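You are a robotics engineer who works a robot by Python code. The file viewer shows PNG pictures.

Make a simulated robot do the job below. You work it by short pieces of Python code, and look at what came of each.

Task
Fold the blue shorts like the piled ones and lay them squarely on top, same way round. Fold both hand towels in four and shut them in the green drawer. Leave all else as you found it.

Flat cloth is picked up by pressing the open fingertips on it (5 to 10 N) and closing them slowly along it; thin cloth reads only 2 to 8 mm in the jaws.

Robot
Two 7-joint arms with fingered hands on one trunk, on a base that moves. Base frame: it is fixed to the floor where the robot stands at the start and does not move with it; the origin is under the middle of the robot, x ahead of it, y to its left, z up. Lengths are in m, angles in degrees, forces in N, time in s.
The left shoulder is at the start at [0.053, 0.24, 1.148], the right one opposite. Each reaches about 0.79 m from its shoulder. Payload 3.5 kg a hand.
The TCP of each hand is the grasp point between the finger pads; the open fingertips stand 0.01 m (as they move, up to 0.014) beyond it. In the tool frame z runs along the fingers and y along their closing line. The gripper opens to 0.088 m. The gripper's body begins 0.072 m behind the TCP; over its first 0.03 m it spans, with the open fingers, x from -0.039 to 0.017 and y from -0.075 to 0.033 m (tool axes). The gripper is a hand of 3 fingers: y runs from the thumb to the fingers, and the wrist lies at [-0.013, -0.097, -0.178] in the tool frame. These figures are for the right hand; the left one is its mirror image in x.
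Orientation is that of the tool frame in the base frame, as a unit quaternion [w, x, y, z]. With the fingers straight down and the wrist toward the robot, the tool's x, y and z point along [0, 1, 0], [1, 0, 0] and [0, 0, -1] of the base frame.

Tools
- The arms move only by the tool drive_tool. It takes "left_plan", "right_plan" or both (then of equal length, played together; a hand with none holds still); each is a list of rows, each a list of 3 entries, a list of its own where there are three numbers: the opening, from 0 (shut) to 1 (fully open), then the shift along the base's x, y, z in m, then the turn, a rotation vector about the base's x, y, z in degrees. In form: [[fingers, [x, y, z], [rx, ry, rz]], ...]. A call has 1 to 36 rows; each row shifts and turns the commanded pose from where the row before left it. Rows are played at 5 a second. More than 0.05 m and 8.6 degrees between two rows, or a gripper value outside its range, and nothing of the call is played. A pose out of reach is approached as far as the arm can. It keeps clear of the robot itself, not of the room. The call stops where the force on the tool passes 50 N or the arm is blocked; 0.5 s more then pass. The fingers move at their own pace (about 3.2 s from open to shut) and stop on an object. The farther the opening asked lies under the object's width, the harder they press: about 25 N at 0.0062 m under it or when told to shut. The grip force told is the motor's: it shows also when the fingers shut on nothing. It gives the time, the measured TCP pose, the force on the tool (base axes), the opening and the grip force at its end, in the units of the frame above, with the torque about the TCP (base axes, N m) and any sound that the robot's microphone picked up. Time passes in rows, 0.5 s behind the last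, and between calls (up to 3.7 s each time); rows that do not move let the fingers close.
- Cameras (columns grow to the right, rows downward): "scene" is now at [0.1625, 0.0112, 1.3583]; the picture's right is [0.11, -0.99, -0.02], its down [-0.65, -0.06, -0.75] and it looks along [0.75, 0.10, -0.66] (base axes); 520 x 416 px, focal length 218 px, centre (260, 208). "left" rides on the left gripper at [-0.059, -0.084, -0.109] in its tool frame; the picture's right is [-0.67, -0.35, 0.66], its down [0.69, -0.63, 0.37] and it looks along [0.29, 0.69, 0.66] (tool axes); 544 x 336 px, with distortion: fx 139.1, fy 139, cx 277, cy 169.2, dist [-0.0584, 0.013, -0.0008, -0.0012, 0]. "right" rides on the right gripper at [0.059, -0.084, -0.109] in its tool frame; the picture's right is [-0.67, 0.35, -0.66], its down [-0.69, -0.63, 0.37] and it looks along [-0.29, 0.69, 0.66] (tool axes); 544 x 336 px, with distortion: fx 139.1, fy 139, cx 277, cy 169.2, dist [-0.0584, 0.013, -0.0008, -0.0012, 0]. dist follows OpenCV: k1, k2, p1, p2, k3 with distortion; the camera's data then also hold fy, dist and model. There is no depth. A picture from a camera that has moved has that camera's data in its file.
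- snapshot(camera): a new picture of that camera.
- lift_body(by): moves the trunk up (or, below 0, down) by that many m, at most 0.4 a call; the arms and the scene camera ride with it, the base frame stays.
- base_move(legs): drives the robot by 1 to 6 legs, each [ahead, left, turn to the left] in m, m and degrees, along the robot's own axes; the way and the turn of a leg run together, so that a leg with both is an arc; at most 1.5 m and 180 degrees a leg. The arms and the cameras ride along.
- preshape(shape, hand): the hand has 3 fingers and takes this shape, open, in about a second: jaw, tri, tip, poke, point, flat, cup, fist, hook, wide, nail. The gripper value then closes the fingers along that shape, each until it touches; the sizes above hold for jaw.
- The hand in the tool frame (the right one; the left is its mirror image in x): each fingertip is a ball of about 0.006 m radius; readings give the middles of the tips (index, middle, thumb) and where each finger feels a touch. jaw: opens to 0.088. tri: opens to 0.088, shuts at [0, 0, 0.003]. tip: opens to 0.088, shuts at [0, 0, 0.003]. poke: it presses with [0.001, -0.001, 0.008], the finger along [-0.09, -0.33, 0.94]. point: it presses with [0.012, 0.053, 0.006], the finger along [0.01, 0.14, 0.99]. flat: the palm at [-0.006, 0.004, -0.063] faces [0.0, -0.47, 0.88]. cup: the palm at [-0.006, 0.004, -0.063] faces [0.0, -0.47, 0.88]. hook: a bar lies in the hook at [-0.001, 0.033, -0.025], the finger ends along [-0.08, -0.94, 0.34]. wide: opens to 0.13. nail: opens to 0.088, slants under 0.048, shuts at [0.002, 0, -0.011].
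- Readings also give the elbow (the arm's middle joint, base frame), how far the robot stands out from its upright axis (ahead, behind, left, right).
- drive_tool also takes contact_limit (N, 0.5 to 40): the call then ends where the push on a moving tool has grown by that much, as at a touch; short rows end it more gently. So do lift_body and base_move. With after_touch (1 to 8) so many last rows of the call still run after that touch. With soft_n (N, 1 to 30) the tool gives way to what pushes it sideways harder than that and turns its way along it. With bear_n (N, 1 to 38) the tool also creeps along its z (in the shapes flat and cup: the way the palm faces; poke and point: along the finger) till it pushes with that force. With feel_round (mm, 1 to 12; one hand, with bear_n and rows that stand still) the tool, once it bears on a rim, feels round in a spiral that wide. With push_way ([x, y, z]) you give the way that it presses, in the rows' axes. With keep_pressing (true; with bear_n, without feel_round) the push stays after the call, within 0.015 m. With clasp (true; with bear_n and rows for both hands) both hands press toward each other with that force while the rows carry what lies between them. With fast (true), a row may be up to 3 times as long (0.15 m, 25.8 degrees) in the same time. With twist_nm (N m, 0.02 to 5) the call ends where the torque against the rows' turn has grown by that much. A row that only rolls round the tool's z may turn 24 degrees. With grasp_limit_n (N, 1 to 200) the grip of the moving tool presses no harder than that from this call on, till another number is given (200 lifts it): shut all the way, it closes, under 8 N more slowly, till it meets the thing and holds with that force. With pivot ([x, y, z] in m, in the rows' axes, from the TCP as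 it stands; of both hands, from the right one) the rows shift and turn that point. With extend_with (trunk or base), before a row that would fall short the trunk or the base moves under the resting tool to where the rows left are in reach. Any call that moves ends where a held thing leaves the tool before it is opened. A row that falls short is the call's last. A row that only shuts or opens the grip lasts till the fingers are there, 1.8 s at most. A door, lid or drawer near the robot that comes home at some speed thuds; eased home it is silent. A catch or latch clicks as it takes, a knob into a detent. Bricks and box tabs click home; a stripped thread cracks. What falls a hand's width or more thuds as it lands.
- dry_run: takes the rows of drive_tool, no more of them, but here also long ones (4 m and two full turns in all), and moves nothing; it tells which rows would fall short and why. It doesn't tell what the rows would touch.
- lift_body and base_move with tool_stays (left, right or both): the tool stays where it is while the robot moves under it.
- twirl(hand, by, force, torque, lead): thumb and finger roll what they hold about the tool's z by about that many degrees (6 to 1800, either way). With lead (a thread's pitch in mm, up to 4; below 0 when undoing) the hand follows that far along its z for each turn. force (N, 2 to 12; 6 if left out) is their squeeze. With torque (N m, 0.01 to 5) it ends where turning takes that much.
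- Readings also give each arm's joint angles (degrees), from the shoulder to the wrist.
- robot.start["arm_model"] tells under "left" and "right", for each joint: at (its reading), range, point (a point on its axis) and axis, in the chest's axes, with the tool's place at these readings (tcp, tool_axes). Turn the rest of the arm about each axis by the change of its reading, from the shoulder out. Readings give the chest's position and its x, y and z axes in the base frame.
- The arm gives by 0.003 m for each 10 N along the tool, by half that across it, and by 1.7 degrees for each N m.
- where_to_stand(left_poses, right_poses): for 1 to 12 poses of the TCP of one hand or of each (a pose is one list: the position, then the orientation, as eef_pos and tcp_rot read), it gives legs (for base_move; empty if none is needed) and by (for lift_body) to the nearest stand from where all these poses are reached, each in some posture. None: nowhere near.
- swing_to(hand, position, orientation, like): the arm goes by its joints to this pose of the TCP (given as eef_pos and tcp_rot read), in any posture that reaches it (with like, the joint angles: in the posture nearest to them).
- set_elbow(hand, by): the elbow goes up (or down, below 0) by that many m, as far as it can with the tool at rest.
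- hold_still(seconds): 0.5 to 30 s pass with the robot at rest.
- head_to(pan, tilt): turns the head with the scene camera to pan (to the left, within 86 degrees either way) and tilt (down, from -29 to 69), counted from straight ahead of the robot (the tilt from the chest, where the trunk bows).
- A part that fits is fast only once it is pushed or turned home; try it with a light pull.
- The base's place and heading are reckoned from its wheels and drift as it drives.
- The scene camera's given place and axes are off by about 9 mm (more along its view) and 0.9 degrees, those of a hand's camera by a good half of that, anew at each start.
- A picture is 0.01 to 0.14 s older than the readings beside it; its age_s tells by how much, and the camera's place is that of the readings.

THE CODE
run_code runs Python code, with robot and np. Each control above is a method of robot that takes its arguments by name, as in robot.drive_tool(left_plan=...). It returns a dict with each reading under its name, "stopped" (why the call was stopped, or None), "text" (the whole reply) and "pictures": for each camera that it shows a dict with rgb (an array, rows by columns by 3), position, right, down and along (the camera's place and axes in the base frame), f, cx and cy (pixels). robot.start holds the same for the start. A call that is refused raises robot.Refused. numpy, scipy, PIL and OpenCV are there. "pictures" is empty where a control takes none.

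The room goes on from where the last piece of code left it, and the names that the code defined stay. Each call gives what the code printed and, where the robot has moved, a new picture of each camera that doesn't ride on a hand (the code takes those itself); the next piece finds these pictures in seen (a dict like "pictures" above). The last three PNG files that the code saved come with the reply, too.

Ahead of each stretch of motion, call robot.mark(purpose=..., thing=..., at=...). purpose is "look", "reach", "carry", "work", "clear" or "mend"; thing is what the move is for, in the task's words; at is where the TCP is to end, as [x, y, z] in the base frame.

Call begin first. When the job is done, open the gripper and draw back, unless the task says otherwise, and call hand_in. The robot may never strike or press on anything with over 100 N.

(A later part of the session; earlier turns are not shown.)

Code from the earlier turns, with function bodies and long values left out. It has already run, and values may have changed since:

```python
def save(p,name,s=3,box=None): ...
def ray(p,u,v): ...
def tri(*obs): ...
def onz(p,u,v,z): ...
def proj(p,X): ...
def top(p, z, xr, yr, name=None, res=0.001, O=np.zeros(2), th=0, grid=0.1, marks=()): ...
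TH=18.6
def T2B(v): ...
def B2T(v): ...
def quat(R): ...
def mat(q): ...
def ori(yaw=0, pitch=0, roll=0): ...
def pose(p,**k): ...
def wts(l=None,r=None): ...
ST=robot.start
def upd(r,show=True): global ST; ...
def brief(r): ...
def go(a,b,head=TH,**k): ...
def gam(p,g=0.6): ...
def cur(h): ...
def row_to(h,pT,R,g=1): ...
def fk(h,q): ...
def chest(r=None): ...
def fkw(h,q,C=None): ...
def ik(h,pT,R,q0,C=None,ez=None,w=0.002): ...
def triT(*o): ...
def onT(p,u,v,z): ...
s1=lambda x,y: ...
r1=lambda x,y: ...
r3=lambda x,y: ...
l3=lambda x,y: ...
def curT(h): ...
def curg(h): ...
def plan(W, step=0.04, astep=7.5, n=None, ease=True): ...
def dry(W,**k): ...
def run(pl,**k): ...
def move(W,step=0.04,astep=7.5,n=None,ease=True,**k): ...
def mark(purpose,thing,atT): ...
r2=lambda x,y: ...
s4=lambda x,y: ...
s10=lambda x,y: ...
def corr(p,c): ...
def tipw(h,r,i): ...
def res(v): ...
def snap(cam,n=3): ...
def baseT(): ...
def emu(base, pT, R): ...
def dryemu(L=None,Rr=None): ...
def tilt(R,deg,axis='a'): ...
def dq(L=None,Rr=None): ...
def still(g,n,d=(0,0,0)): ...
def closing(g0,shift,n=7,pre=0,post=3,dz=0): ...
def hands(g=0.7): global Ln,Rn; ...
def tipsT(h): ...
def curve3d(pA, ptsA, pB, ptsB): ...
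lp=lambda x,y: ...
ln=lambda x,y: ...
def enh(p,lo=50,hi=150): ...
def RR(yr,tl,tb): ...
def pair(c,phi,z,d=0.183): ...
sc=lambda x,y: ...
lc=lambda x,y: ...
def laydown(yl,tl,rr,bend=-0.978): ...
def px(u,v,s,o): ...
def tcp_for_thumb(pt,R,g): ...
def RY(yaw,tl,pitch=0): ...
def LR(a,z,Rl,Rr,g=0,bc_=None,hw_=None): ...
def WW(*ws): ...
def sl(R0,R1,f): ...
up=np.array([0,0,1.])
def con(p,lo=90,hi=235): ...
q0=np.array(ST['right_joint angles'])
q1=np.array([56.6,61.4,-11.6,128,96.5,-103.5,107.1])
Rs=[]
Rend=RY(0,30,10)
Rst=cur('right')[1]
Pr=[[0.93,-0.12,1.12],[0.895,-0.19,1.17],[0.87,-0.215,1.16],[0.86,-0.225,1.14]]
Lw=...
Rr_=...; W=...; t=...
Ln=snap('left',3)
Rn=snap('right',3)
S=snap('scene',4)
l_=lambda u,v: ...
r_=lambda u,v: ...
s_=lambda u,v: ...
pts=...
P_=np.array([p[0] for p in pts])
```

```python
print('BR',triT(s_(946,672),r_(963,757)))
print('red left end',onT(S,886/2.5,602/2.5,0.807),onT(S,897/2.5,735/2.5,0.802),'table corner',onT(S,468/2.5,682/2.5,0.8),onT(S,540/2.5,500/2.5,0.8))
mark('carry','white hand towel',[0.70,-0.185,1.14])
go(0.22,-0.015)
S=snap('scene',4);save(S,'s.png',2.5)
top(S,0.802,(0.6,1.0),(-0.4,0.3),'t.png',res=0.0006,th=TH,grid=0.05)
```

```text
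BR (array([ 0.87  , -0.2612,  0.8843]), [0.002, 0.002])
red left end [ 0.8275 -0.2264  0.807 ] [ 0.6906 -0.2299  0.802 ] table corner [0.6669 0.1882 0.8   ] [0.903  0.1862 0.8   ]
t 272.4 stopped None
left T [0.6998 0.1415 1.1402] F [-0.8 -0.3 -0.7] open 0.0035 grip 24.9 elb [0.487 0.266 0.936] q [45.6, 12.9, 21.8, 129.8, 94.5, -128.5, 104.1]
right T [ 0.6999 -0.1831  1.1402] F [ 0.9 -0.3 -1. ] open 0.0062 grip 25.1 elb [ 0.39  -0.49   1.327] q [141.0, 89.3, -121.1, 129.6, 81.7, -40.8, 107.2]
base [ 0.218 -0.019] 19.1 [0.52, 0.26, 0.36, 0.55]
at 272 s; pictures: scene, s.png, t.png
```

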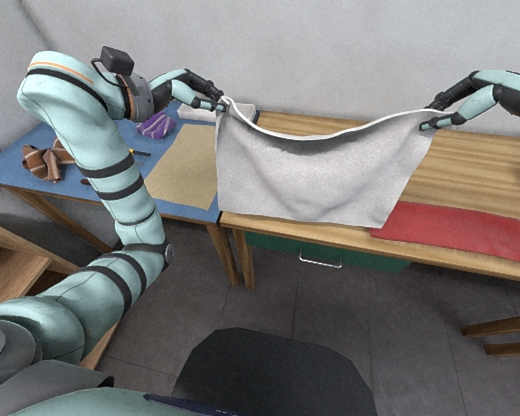

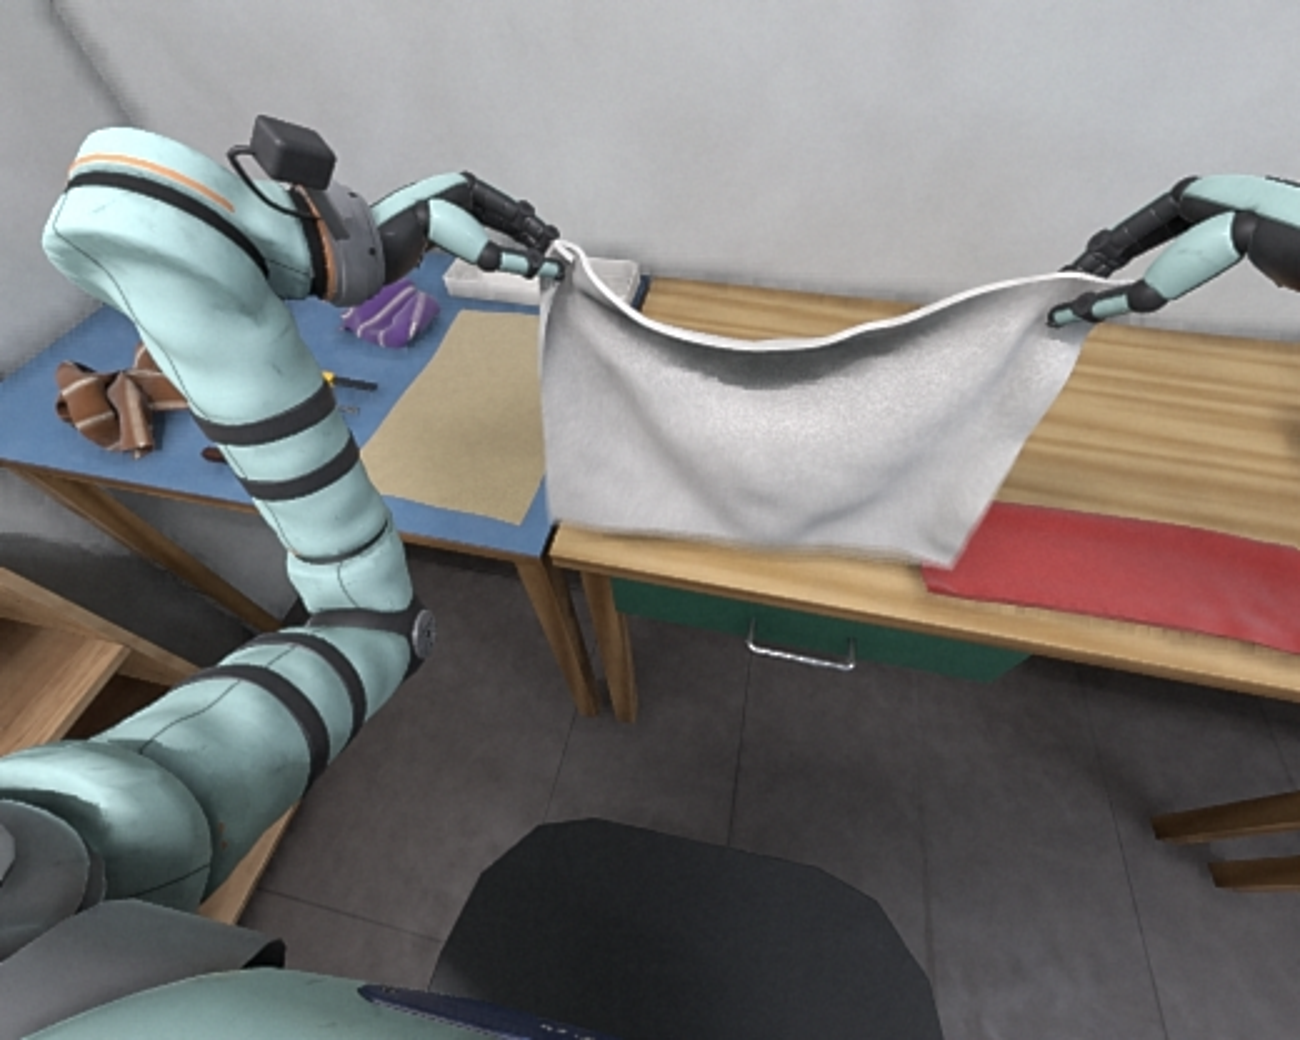

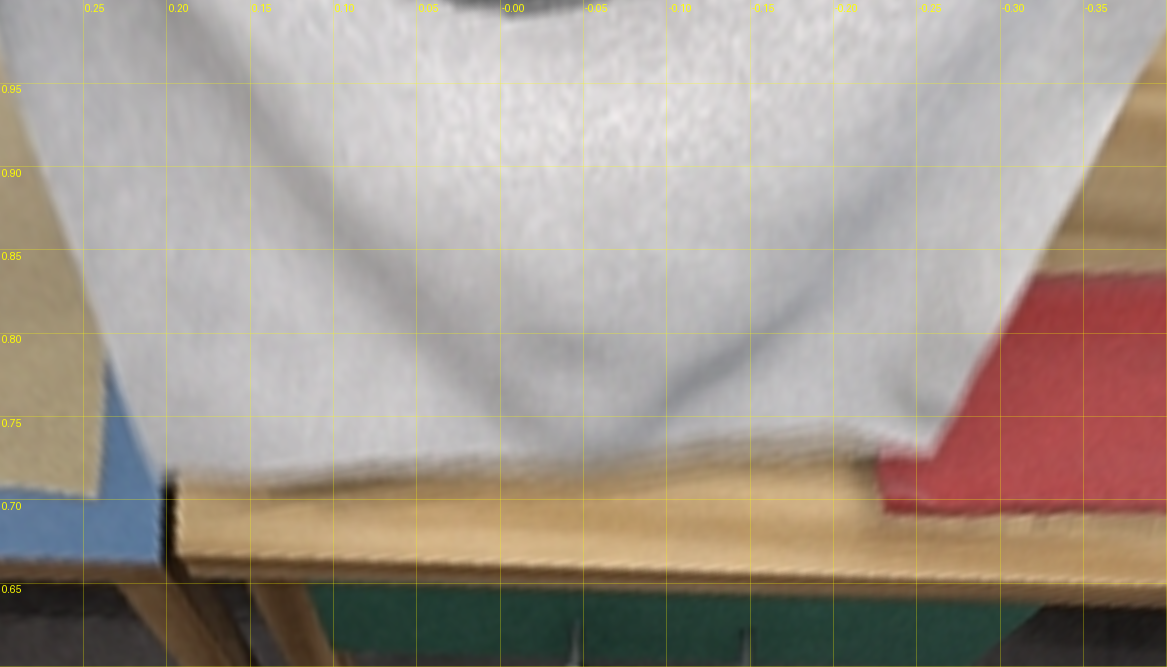

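```python
bc=-0.013;hw=0.168
W=WW(LR(0.705,1.085,RY(0,-64,10),RY(0,30,10)),LR(0.77,1.02,RY(-5,-62,5),RY(0,30,3)),LR(0.845,0.95,RY(-8,-58,0),RY(0,28,-3)),LR(0.885,0.90,RY(-10,-52,-3),RY(0,25,-5)))
t=dry(W,step=0.02)
RLf=ori(-60,30);RRf=ori(30,30)
W2=WW(*[LR(a,z,sl(RY(-10,-52,-3),RLf,f),sl(RY(0,25,-5),RRf,f)) for a,z,f in ((0.835,0.915,0.25),(0.78,0.903,0.55),(0.735,0.865,0.85),(0.715,0.823,1))])
t2=dry({h:W[h]+W2[h] for h in W},step=0.03)
for h in W:
    q=np.array(ST[h+'_joint angles'])
    for p,R,g in W[h]+W2[h]:
        q,e,ea,pts=ik(h,p,R,q);print(h,q.round(0),pts[3:6].round(2).tolist())
```

```text
18 rows: every row is in reach
23 rows: every row is in reach
left [  37.    3.   28.  128.   89. -122.   87.] [[0.45, 0.23, 0.9], [0.51, 0.26, 0.97], [0.58, 0.3, 1.14]]
left [  42.    2.   31.  103.   89. -116.   64.] [[0.47, 0.22, 0.91], [0.55, 0.25, 0.96], [0.67, 0.32, 1.09]]
left [  52.    8.   33.   70.   82. -106.   38.] [[0.51, 0.24, 0.95], [0.6, 0.26, 0.96], [0.77, 0.32, 1.03]]
left [ 62.  14.  31.  40.  76. -94.  17.] [[0.55, 0.25, 1.01], [0.64, 0.27, 0.99], [0.83, 0.32, 1.0]]
left [  50.   10.   27.   69.   83. -105.   18.] [[0.5, 0.25, 0.95], [0.6, 0.27, 0.95], [0.77, 0.32, 1.02]]
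left [  39.    6.   25.   87.   89. -109.    5.] [[0.45, 0.24, 0.91], [0.55, 0.26, 0.92], [0.71, 0.31, 1.01]]
left [  29.    1.   25.   96.   92. -110.  -17.] [[0.4, 0.23, 0.88], [0.5, 0.25, 0.89], [0.66, 0.31, 0.97]]
left [  24.   -2.   27.   96.   92. -109.  -35.] [[0.38, 0.21, 0.86], [0.47, 0.24, 0.87], [0.64, 0.31, 0.93]]
right [ 129.   87. -119.  131.   62.  -39.  120.] [[0.41, -0.49, 1.31], [0.48, -0.43, 1.28], [0.58, -0.27, 1.22]]
right [ 121.   73. -123.  112.   67.  -21.  105.] [[0.48, -0.45, 1.3], [0.55, -0.4, 1.26], [0.66, -0.28, 1.16]]
right [  98.   61. -103.   85.  105.  -27.   60.] [[0.53, -0.42, 1.21], [0.62, -0.39, 1.18], [0.76, -0.28, 1.11]]
right [ 89.  50. -96.  65. 115. -33.  44.] [[0.56, -0.39, 1.16], [0.65, -0.36, 1.13], [0.8, -0.27, 1.06]]
right [ 84.  62. -88.  90.  76. -31.  70.] [[0.53, -0.44, 1.16], [0.61, -0.4, 1.13], [0.73, -0.27, 1.07]]
right [ 66.  68. -73. 108.  43. -37.  83.] [[0.48, -0.48, 1.12], [0.55, -0.43, 1.09], [0.66, -0.27, 1.04]]
right [ 47.  67. -63. 116.  14. -37.  87.] [[0.44, -0.5, 1.06], [0.5, -0.44, 1.03], [0.6, -0.27, 0.98]]
right [ 35.  62. -58. 114.  -5. -32.  86.] [[0.41, -0.5, 1.02], [0.47, -0.44, 0.98], [0.57, -0.28, 0.93]]
at 276 s; pictures: scene
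```

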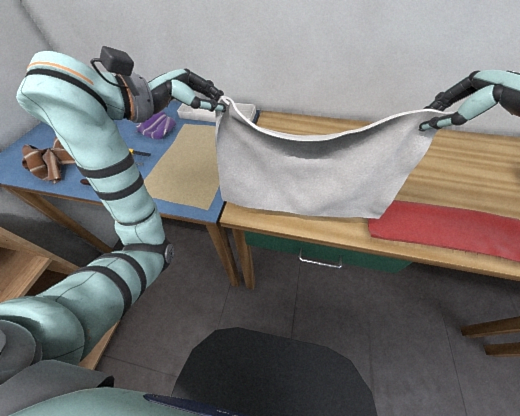

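```python
mark('work','white hand towel',[0.885,-0.181,0.90]);move(W,step=0.02)
S=snap('scene',4);save(S,'s.png',5,(170,100,450,280));hands(0.9)
top(S,0.803,(0.6,1.0),(-0.3,0.3),'t.png',res=0.0005,th=TH,grid=0.05)
```

```text
t 280.9 stopped None
left T [0.8854 0.1544 0.8994] F [-0.7  0.1 -0.4] open 0.0035 grip 25.4 elb [0.538 0.267 1.   ] q [59.3, 17.0, 20.7, 43.5, 83.5, -90.7, 19.9]
right T [ 0.8854 -0.1807  0.899 ] F [-1.2  0.1  1.4] open 0.0062 grip 24.8 elb [ 0.561 -0.382  1.181] q [93.2, 50.1, -103.8, 67.2, 119.3, -28.3, 42.7]
   left joints allow a turn about the tool's z of : [20.0, -70.0]
   right joints allow a turn about the tool's z of : [80.0, -50.0]
at 281 s; pictures: scene, s.png, h.png, t.png
```

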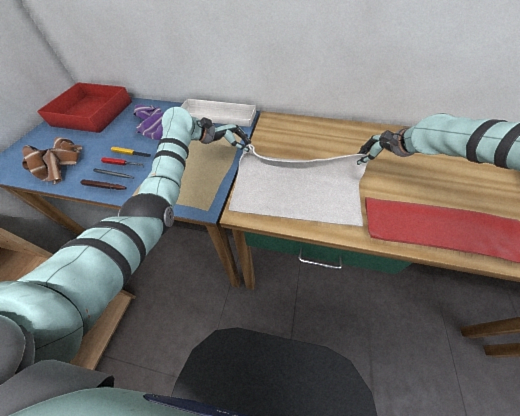

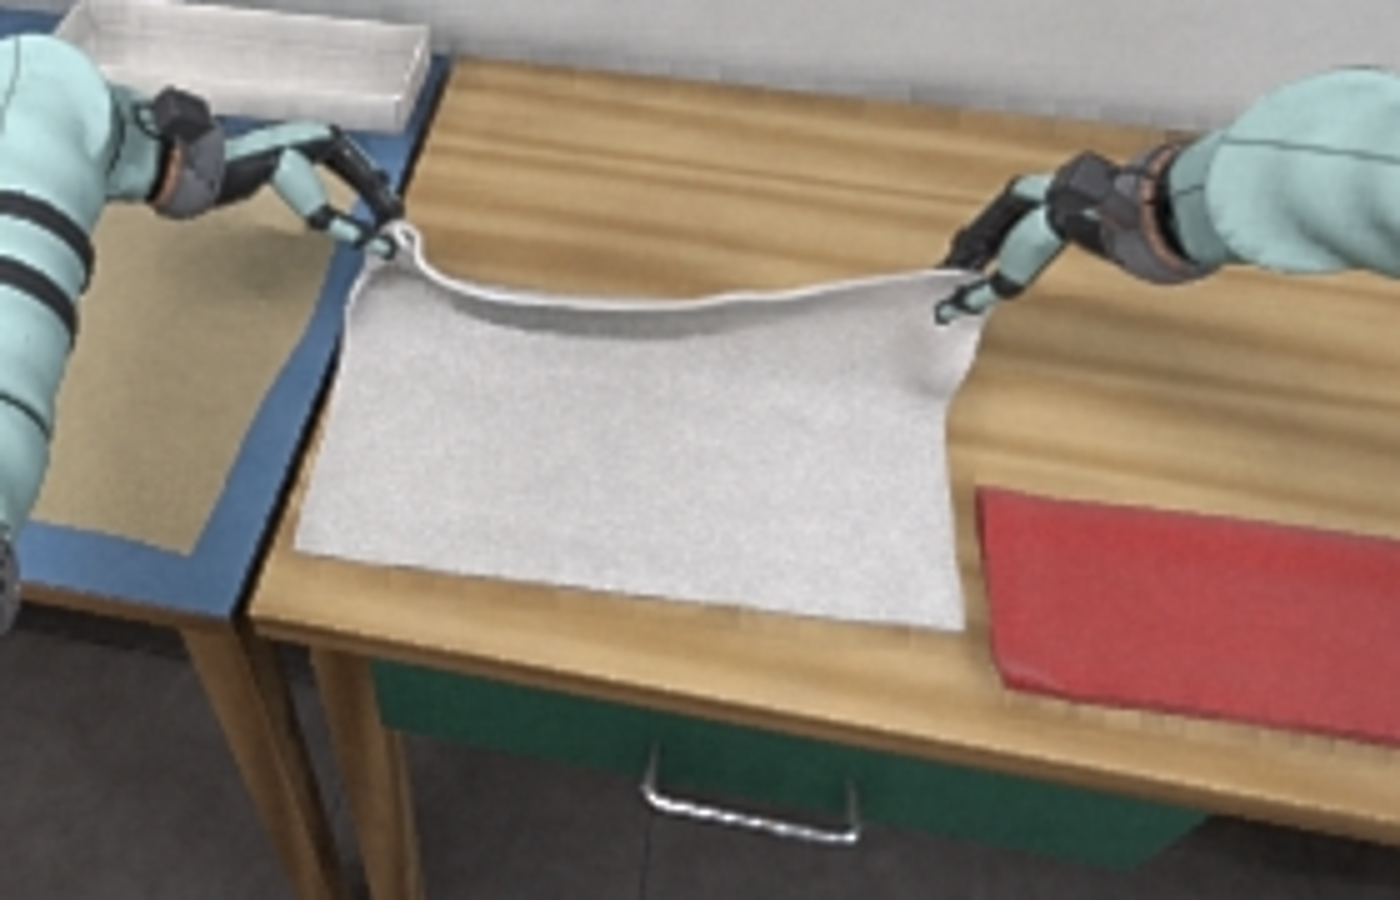

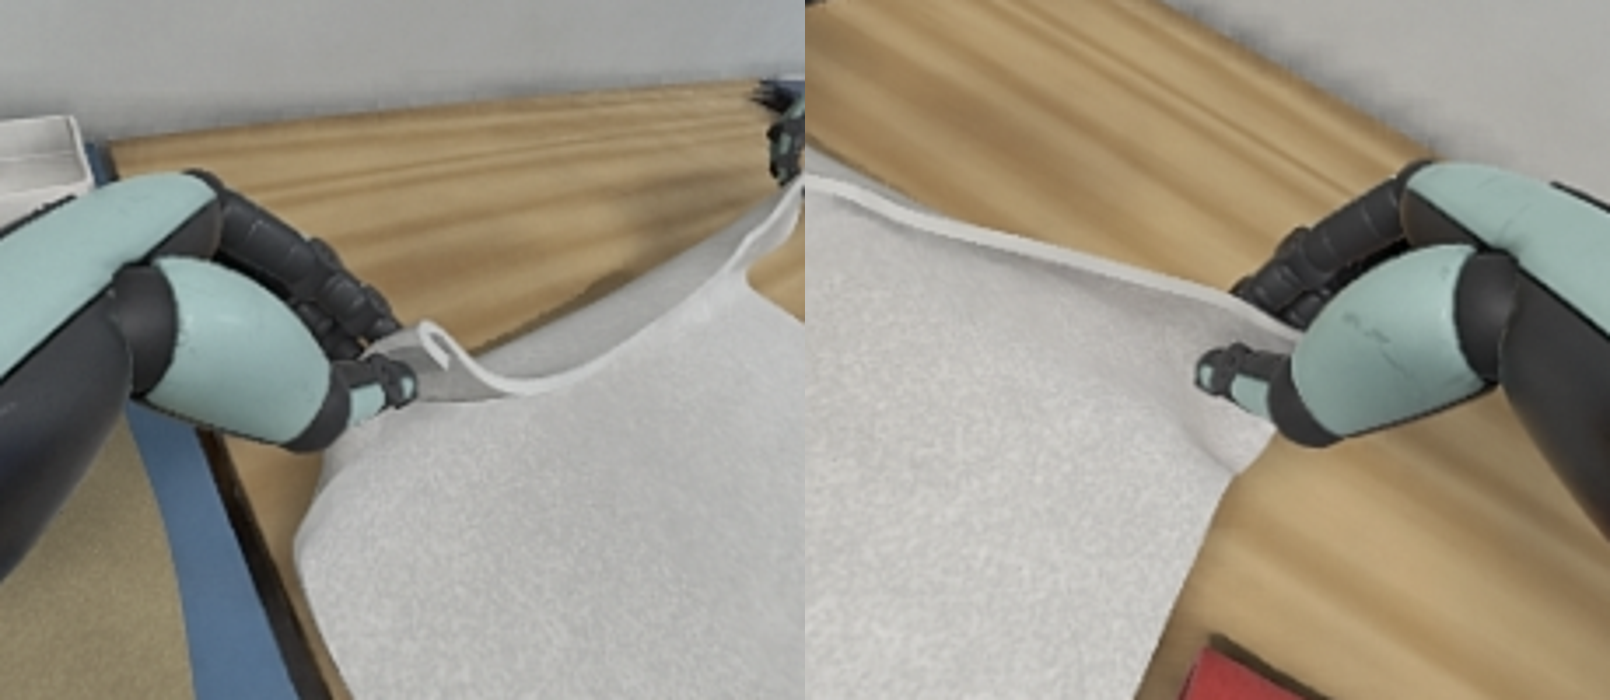

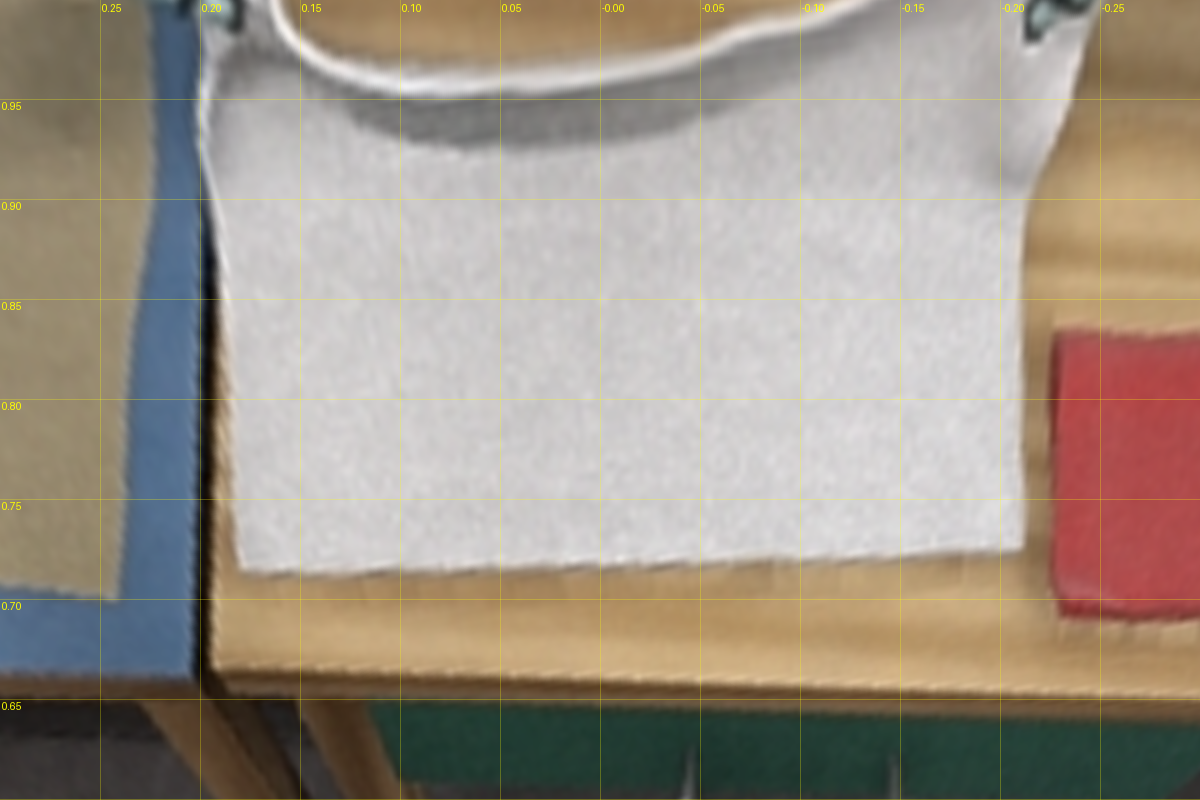

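```python
RLf=ori(-68,30);RRf=ori(30,30)
R0l,R0r=cur('left')[1],cur('right')[1]
W={'left':[([a,0.155,z],sl(R0l,RLf,f),0) for a,z,f in ((0.845,0.915,0.25),(0.79,0.905,0.55),(0.748,0.875,0.85),(0.727,0.842,1))],
   'right':[([a,-0.185,z],sl(R0r,RRf,f),0) for a,z,f in ((0.853,0.912,0.25),(0.803,0.902,0.55),(0.763,0.873,0.85),(0.743,0.842,1))]}
t=dry(W,step=0.018)
if t.startswith('every'):
    mark('work','white hand towel',[0.745,-0.185,0.824]);move(W,step=0.018)
    S=snap('scene',4);save(S,'s.png',6,(180,130,410,270));hands(0.9)
    top(S,0.806,(0.62,0.92),(-0.3,0.3),'t.png',res=0.0005,th=TH,grid=0.05)
```

```text
12 rows: every row is in reach
t 284.2 stopped None
left T [0.7254 0.1543 0.8428] F [ 0.6  0.2 -0.3] open 0.003 grip 24.8 elb [0.395 0.285 0.879] q [25.6, 13.2, 13.4, 91.1, 103.9, -102.0, -33.4]
right T [ 0.7427 -0.1856  0.8431] F [-0.7  0.8  0.7] open 0.0062 grip 25.2 elb [ 0.447 -0.497  1.071] q [51.3, 67.2, -73.2, 112.7, -8.9, -32.8, 102.1]
   left joints allow a turn about the tool's z of : [200.0, -70.0]
   right joints allow a turn about the tool's z of : [140.0, -280.0]
at 284 s; pictures: scene, s.png, h.png, t.png
```

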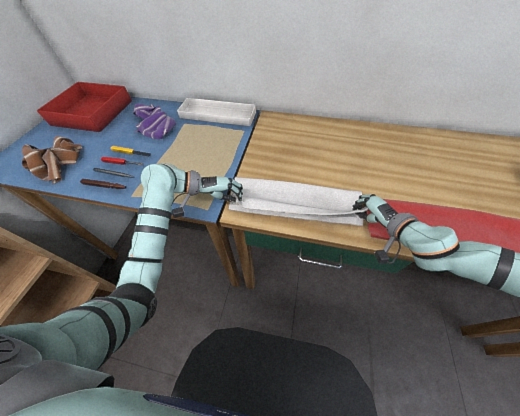

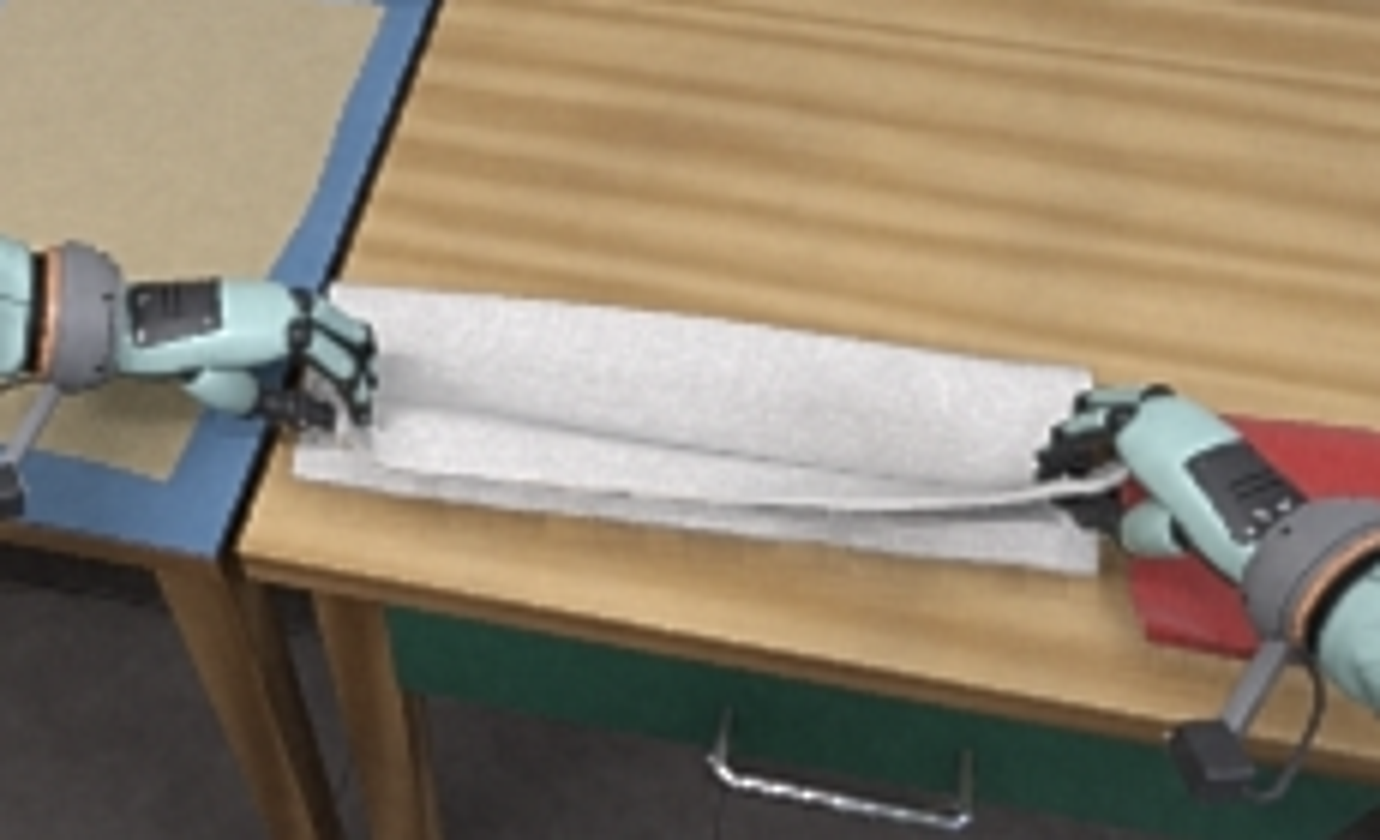

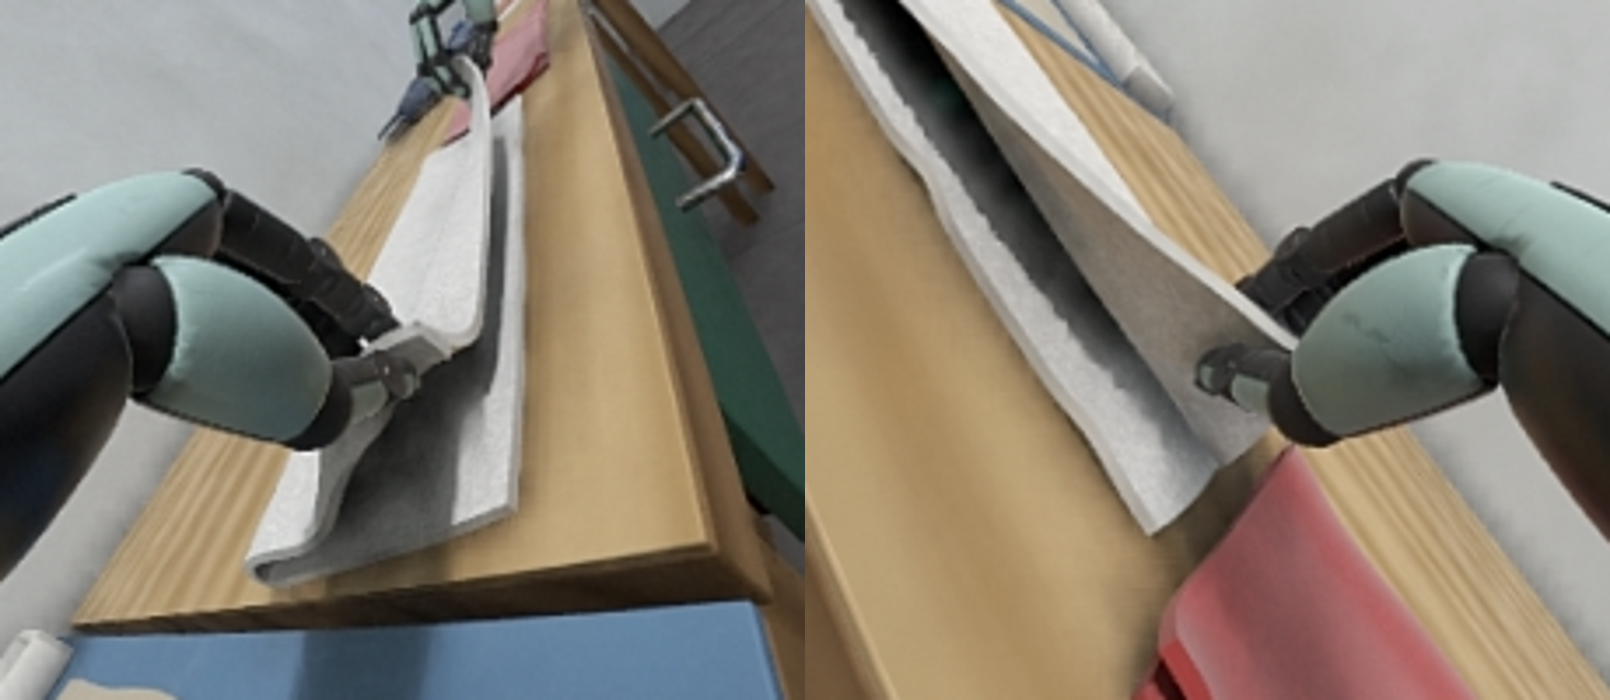

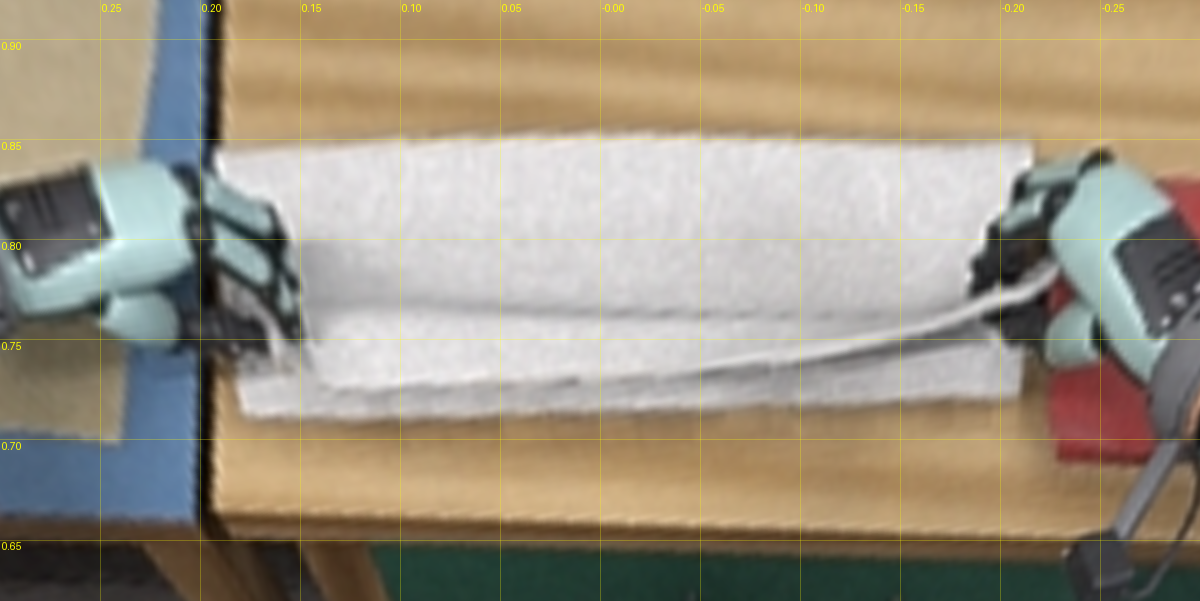

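```python
RRf=ori(32,33);RLf=ori(-68,32)
W={'left':[([0.727,0.157,0.825],RLf,0)],'right':[([0.746,-0.186,0.825],RRf,0)]}
move(W,step=0.006)
S=snap('scene',4);save(S,'s.png',6,(180,130,410,270));hands(0.9)
top(S,0.806,(0.62,0.92),(-0.3,0.3),'t.png',res=0.0005,th=TH,grid=0.05)
```

```text
t 286.3 stopped None
left T [0.7281 0.1577 0.8246] F [ 0.1 -1.7 -0.1] open 0.003 grip 24.9 elb [0.389 0.291 0.878] q [24.4, 14.1, 12.5, 87.0, 105.6, -97.2, -40.6]
right T [ 0.7462 -0.1856  0.8252] F [-1.   1.5  0.7] open 0.0062 grip 24.8 elb [ 0.432 -0.494  1.04 ] q [43.4, 63.6, -66.6, 107.7, -22.9, -26.1, 104.9]
   left joints allow a turn about the tool's z of : [200.0, -70.0]
   right joints allow a turn about the tool's z of : [140.0, -270.0]
at 286 s; pictures: scene, s.png, h.png, t.png
```

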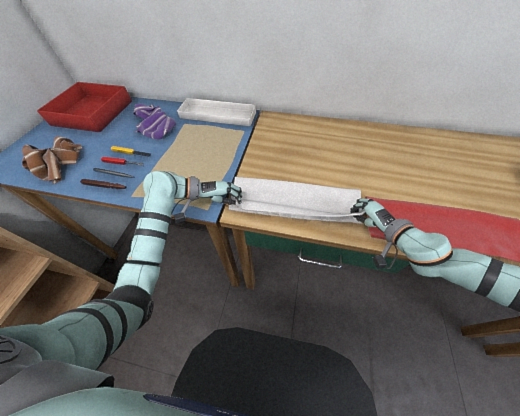

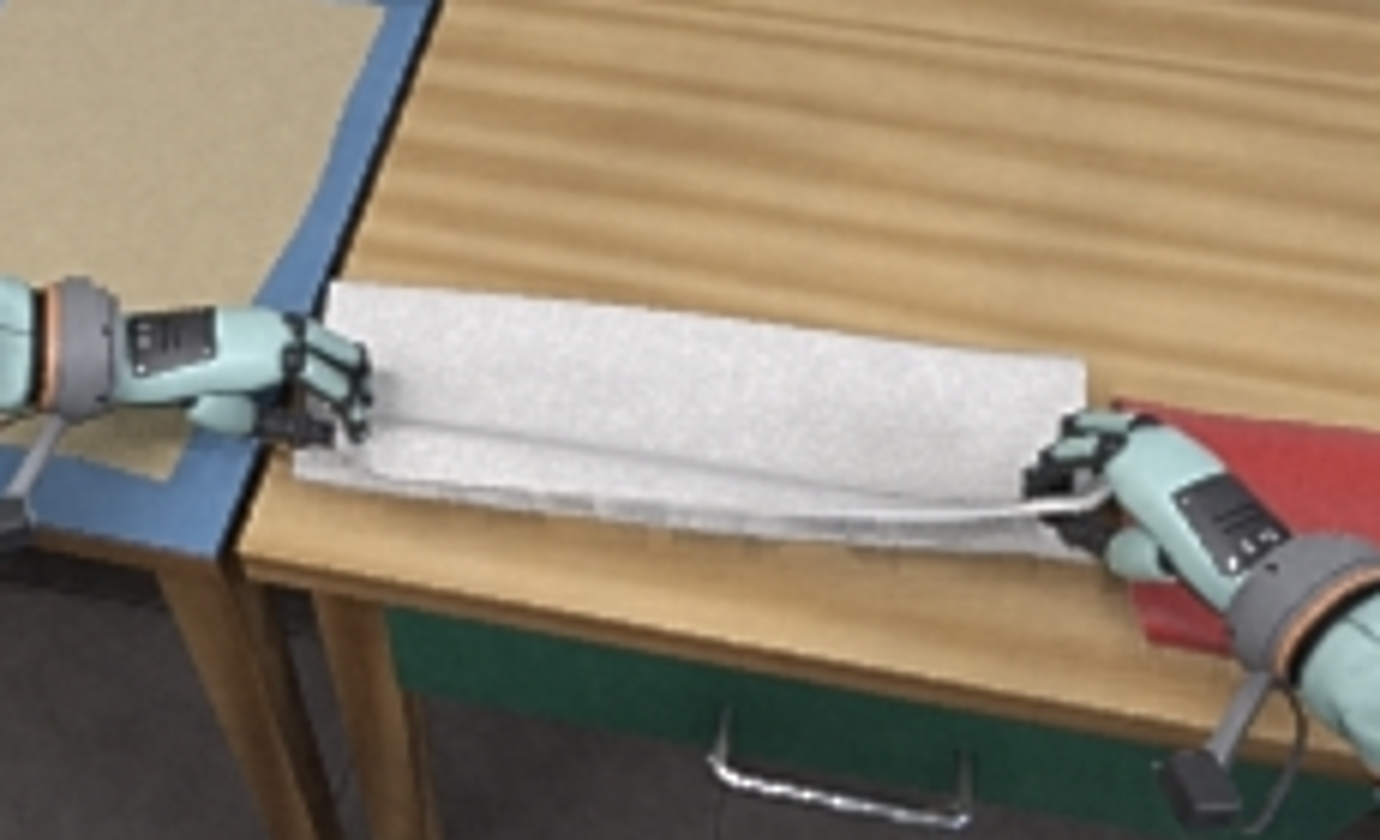

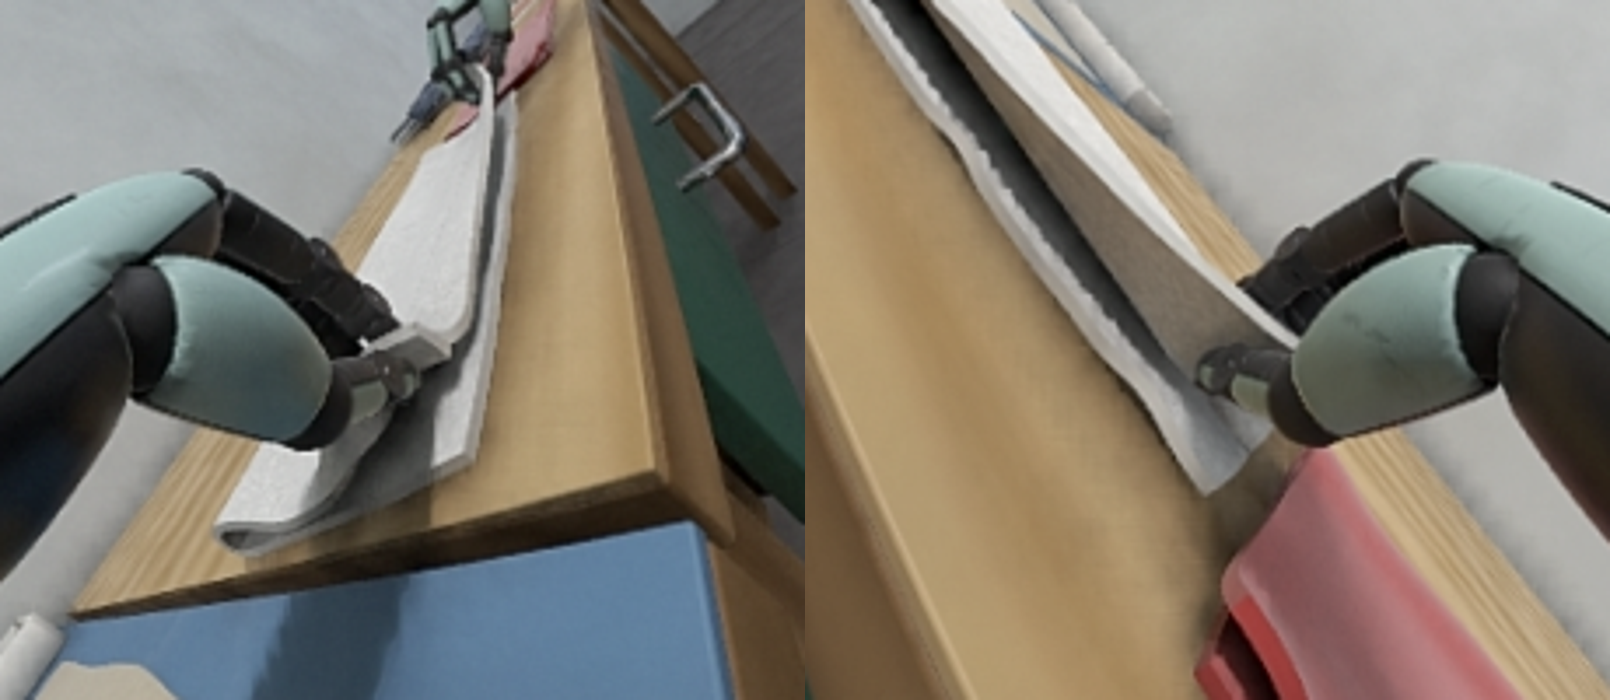

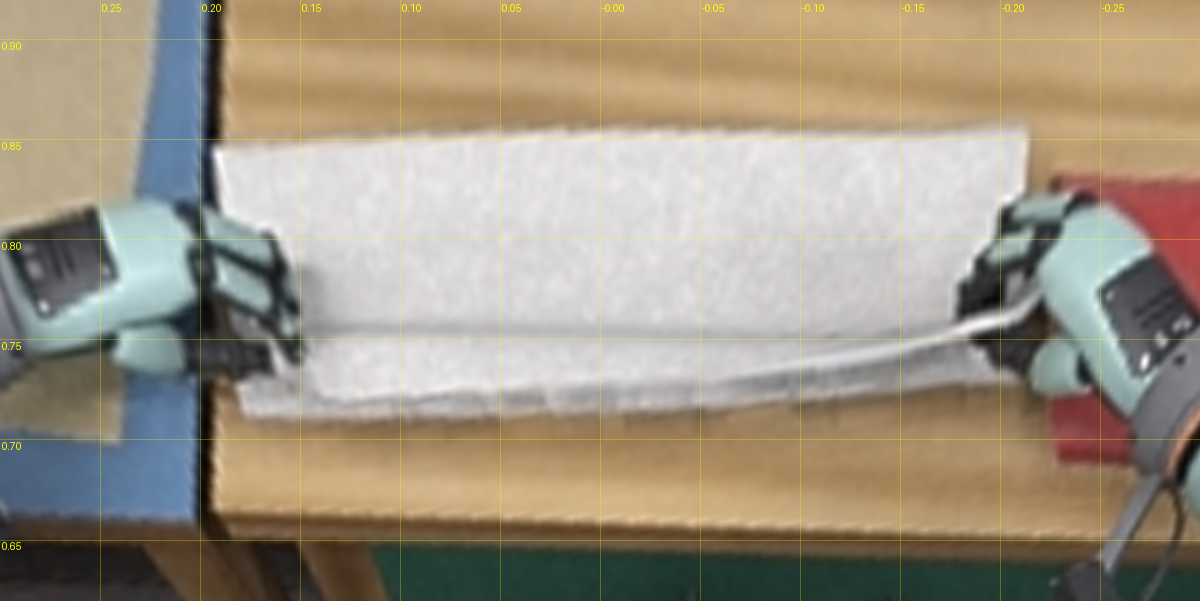

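```python
Lh,Sh=snap('left',4),S
l0,r0=curT('left'),curT('right')
dl=np.array([-0.37,0.93,0]);dr_=np.array([-0.85,-0.53,0])
mark('clear','white hand towel',[0.66,0.21,0.92])
W={'left':[(l0+[-0.002,0.001,0.003],RLf,0.14),(l0+dl*0.010+up*0.007,RLf,0.30),(l0+dl*0.048+up*0.010,RLf,0.36)],
   'right':[(r0+[0,0,0.002],RRf,0.16),(r0+dr_*0.008+up*0.006,RRf,0.32),(r0+dr_*0.052+up*0.010,RRf,0.38)]}
run(plan(W,step=0.006,ease=False))
W={'left':[([0.69,0.215,0.87],ori(-55,30),0.4),([0.64,0.215,0.91],ori(-40,32),0.4)],
   'right':[([0.69,-0.23,0.875],ori(36,25),0.55),([0.68,-0.24,0.96],ori(50,10),0.8)]}
move(W,step=0.03)
S=snap('scene',4);save(S,'s.png',6,(180,130,410,280));hands(0.9)
top(S,0.806,(0.62,0.92),(-0.3,0.3),'t.png',res=0.0005,th=TH,grid=0.05)
```

```text
t 288.7 stopped None
left T [0.7105 0.2023 0.8345] F [ 1.4  0.5 -1.1] open 0.0315 grip 0.0 elb [0.376 0.322 0.882] q [21.7, 19.8, 14.5, 88.7, 113.1, -100.5, -38.6]
right T [ 0.702  -0.2132  0.8349] F [0.6 0.2 0.3] open 0.0322 grip 0.0 elb [ 0.396 -0.52   1.06 ] q [36.7, 71.8, -63.9, 116.8, -27.1, -27.1, 108.9]
   left joints allow a turn about the tool's z of : [190.0, -100.0]
   right joints allow a turn about the tool's z of : [140.0, -260.0]
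t 290.5 stopped None
left T [0.64   0.2155 0.9103] F [ 0.8  0.8 -0.5] open 0.0352 grip 0.1 elb [0.273 0.296 0.855] q [3.3, 12.3, 20.2, 129.5, 89.3, -88.5, -11.7]
right T [ 0.6797 -0.24    0.9604] F [0.7 0.4 0.7] open 0.0725 grip 0.0 elb [ 0.434 -0.477  1.309] q [129.8, 81.0, -146.5, 121.2, 11.8, 4.4, 84.8]
   left joints allow a turn about the tool's z of : [240.0, -40.0]
   right joints allow a turn about the tool's z of : [100.0, -360.0]
at 290 s; pictures: scene, s.png, h.png, t.png
```

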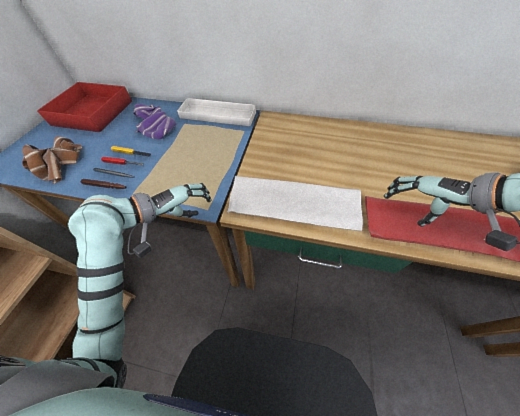

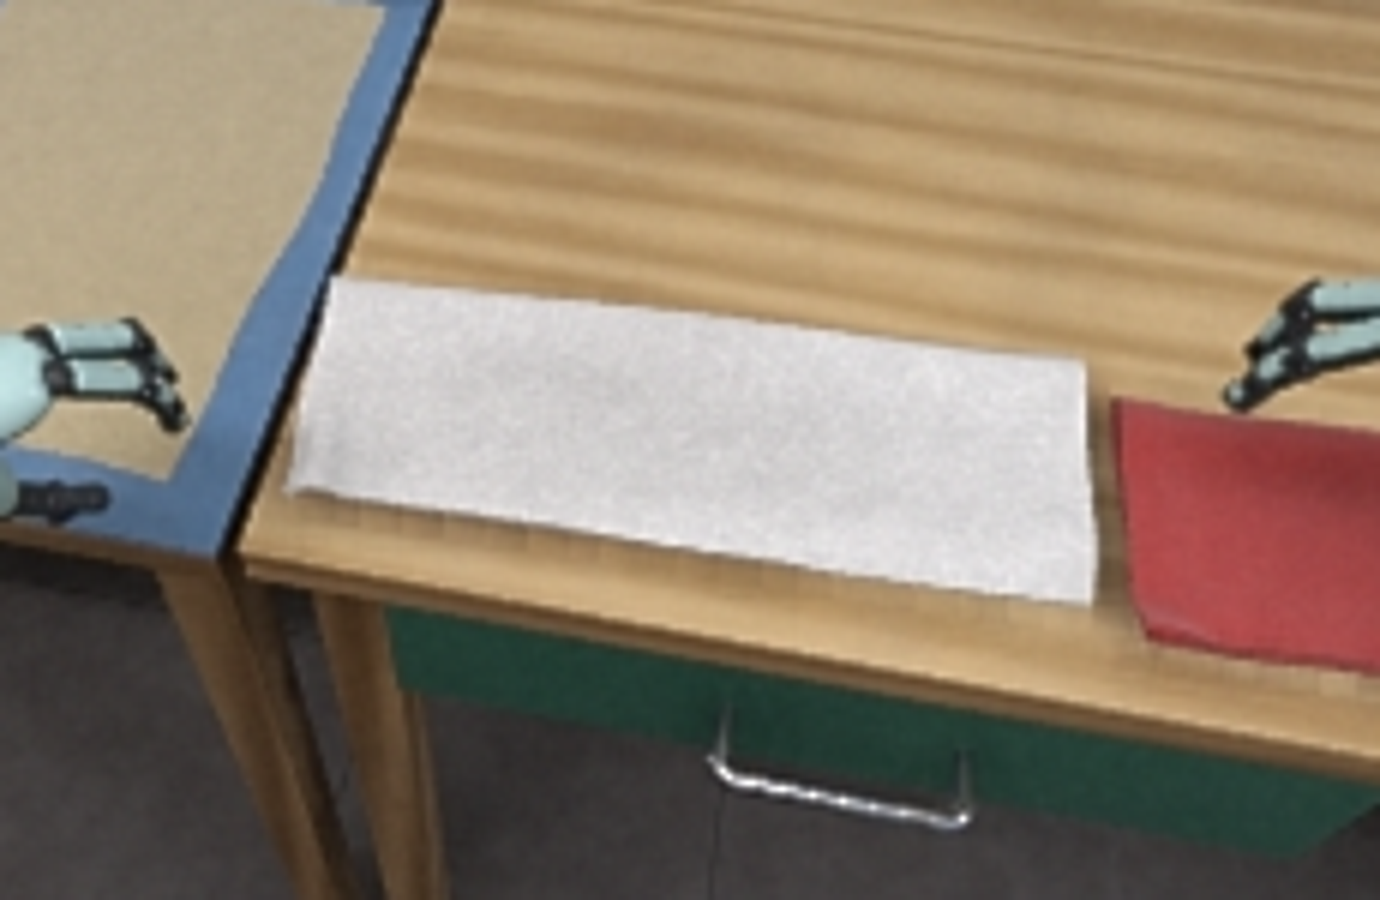

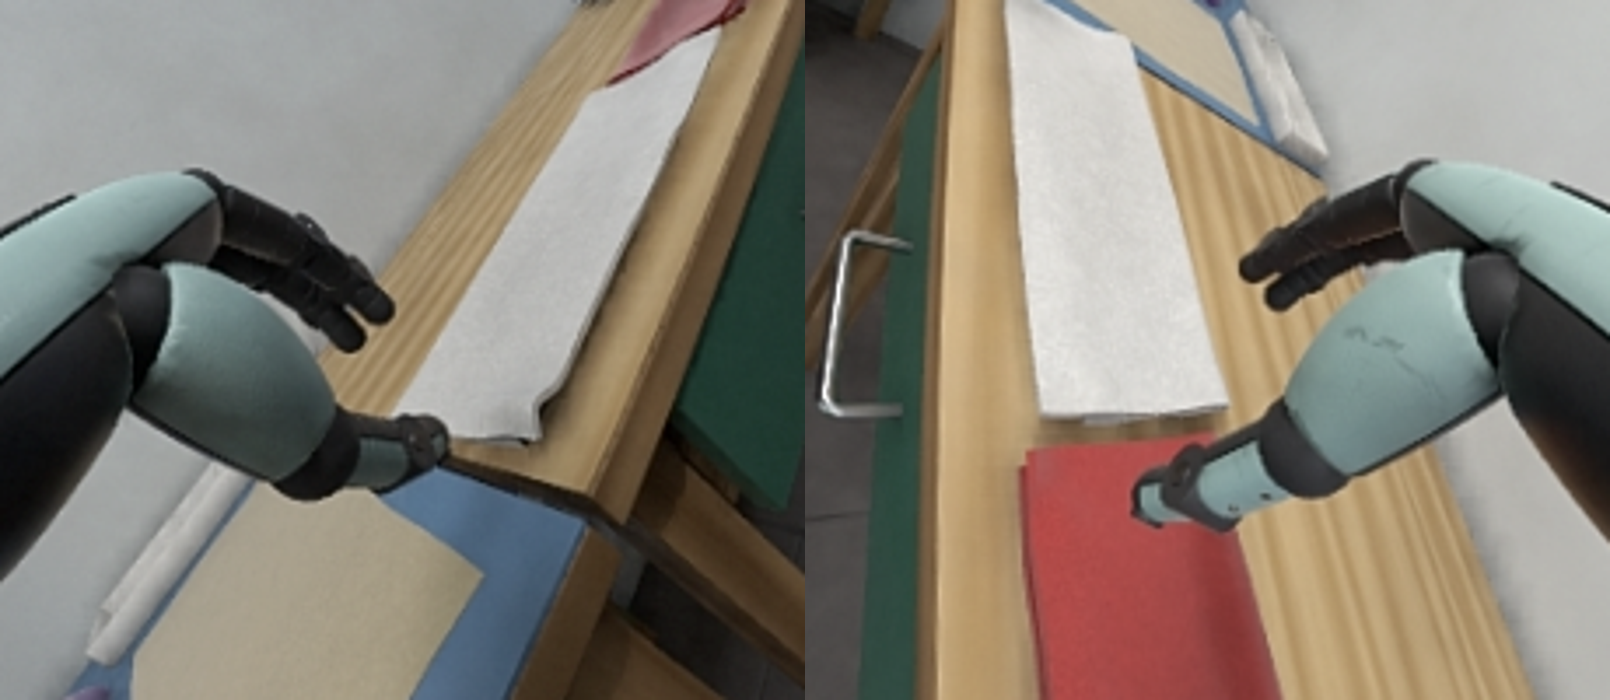

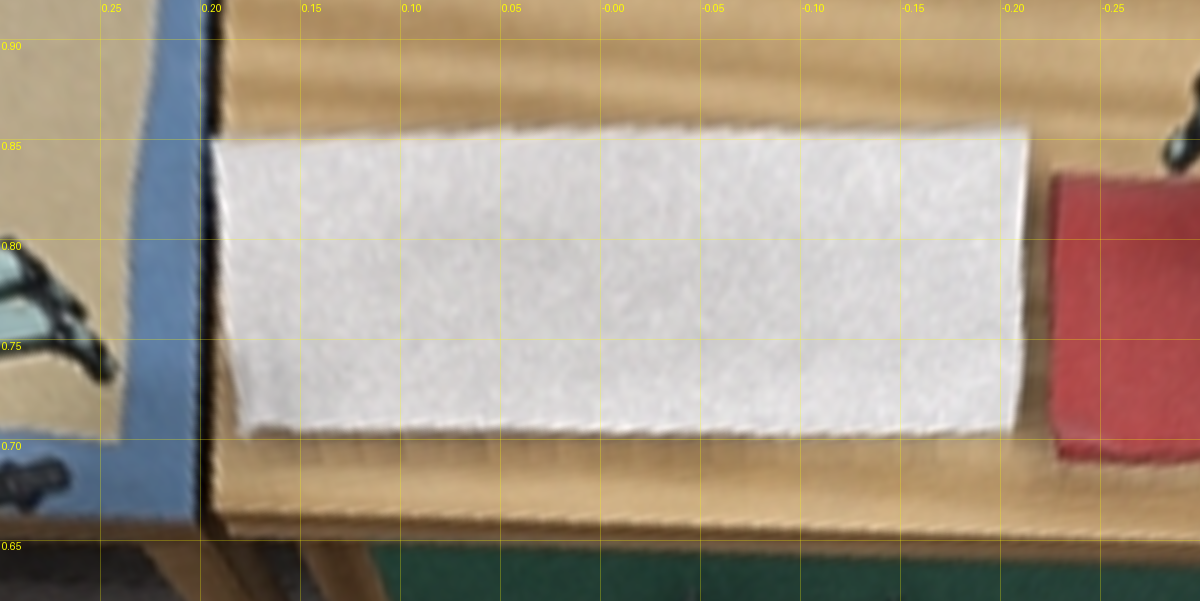

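```python
Rn=snap('right',8);Ln=snap('left',6);S=snap('scene',8)
top(con(Rn,60,240),0.806,(0.66,0.90),(-0.28,-0.10),'t.png',res=0.00025,th=TH,grid=0.02)
save(gam(Rn,0.7),'r.png',8,(140,110,230,230));save(gam(S,0.7),'s.png',7,(235,220,425,290))
```

```text
at 290 s; pictures: t.png, r.png, s.png
```

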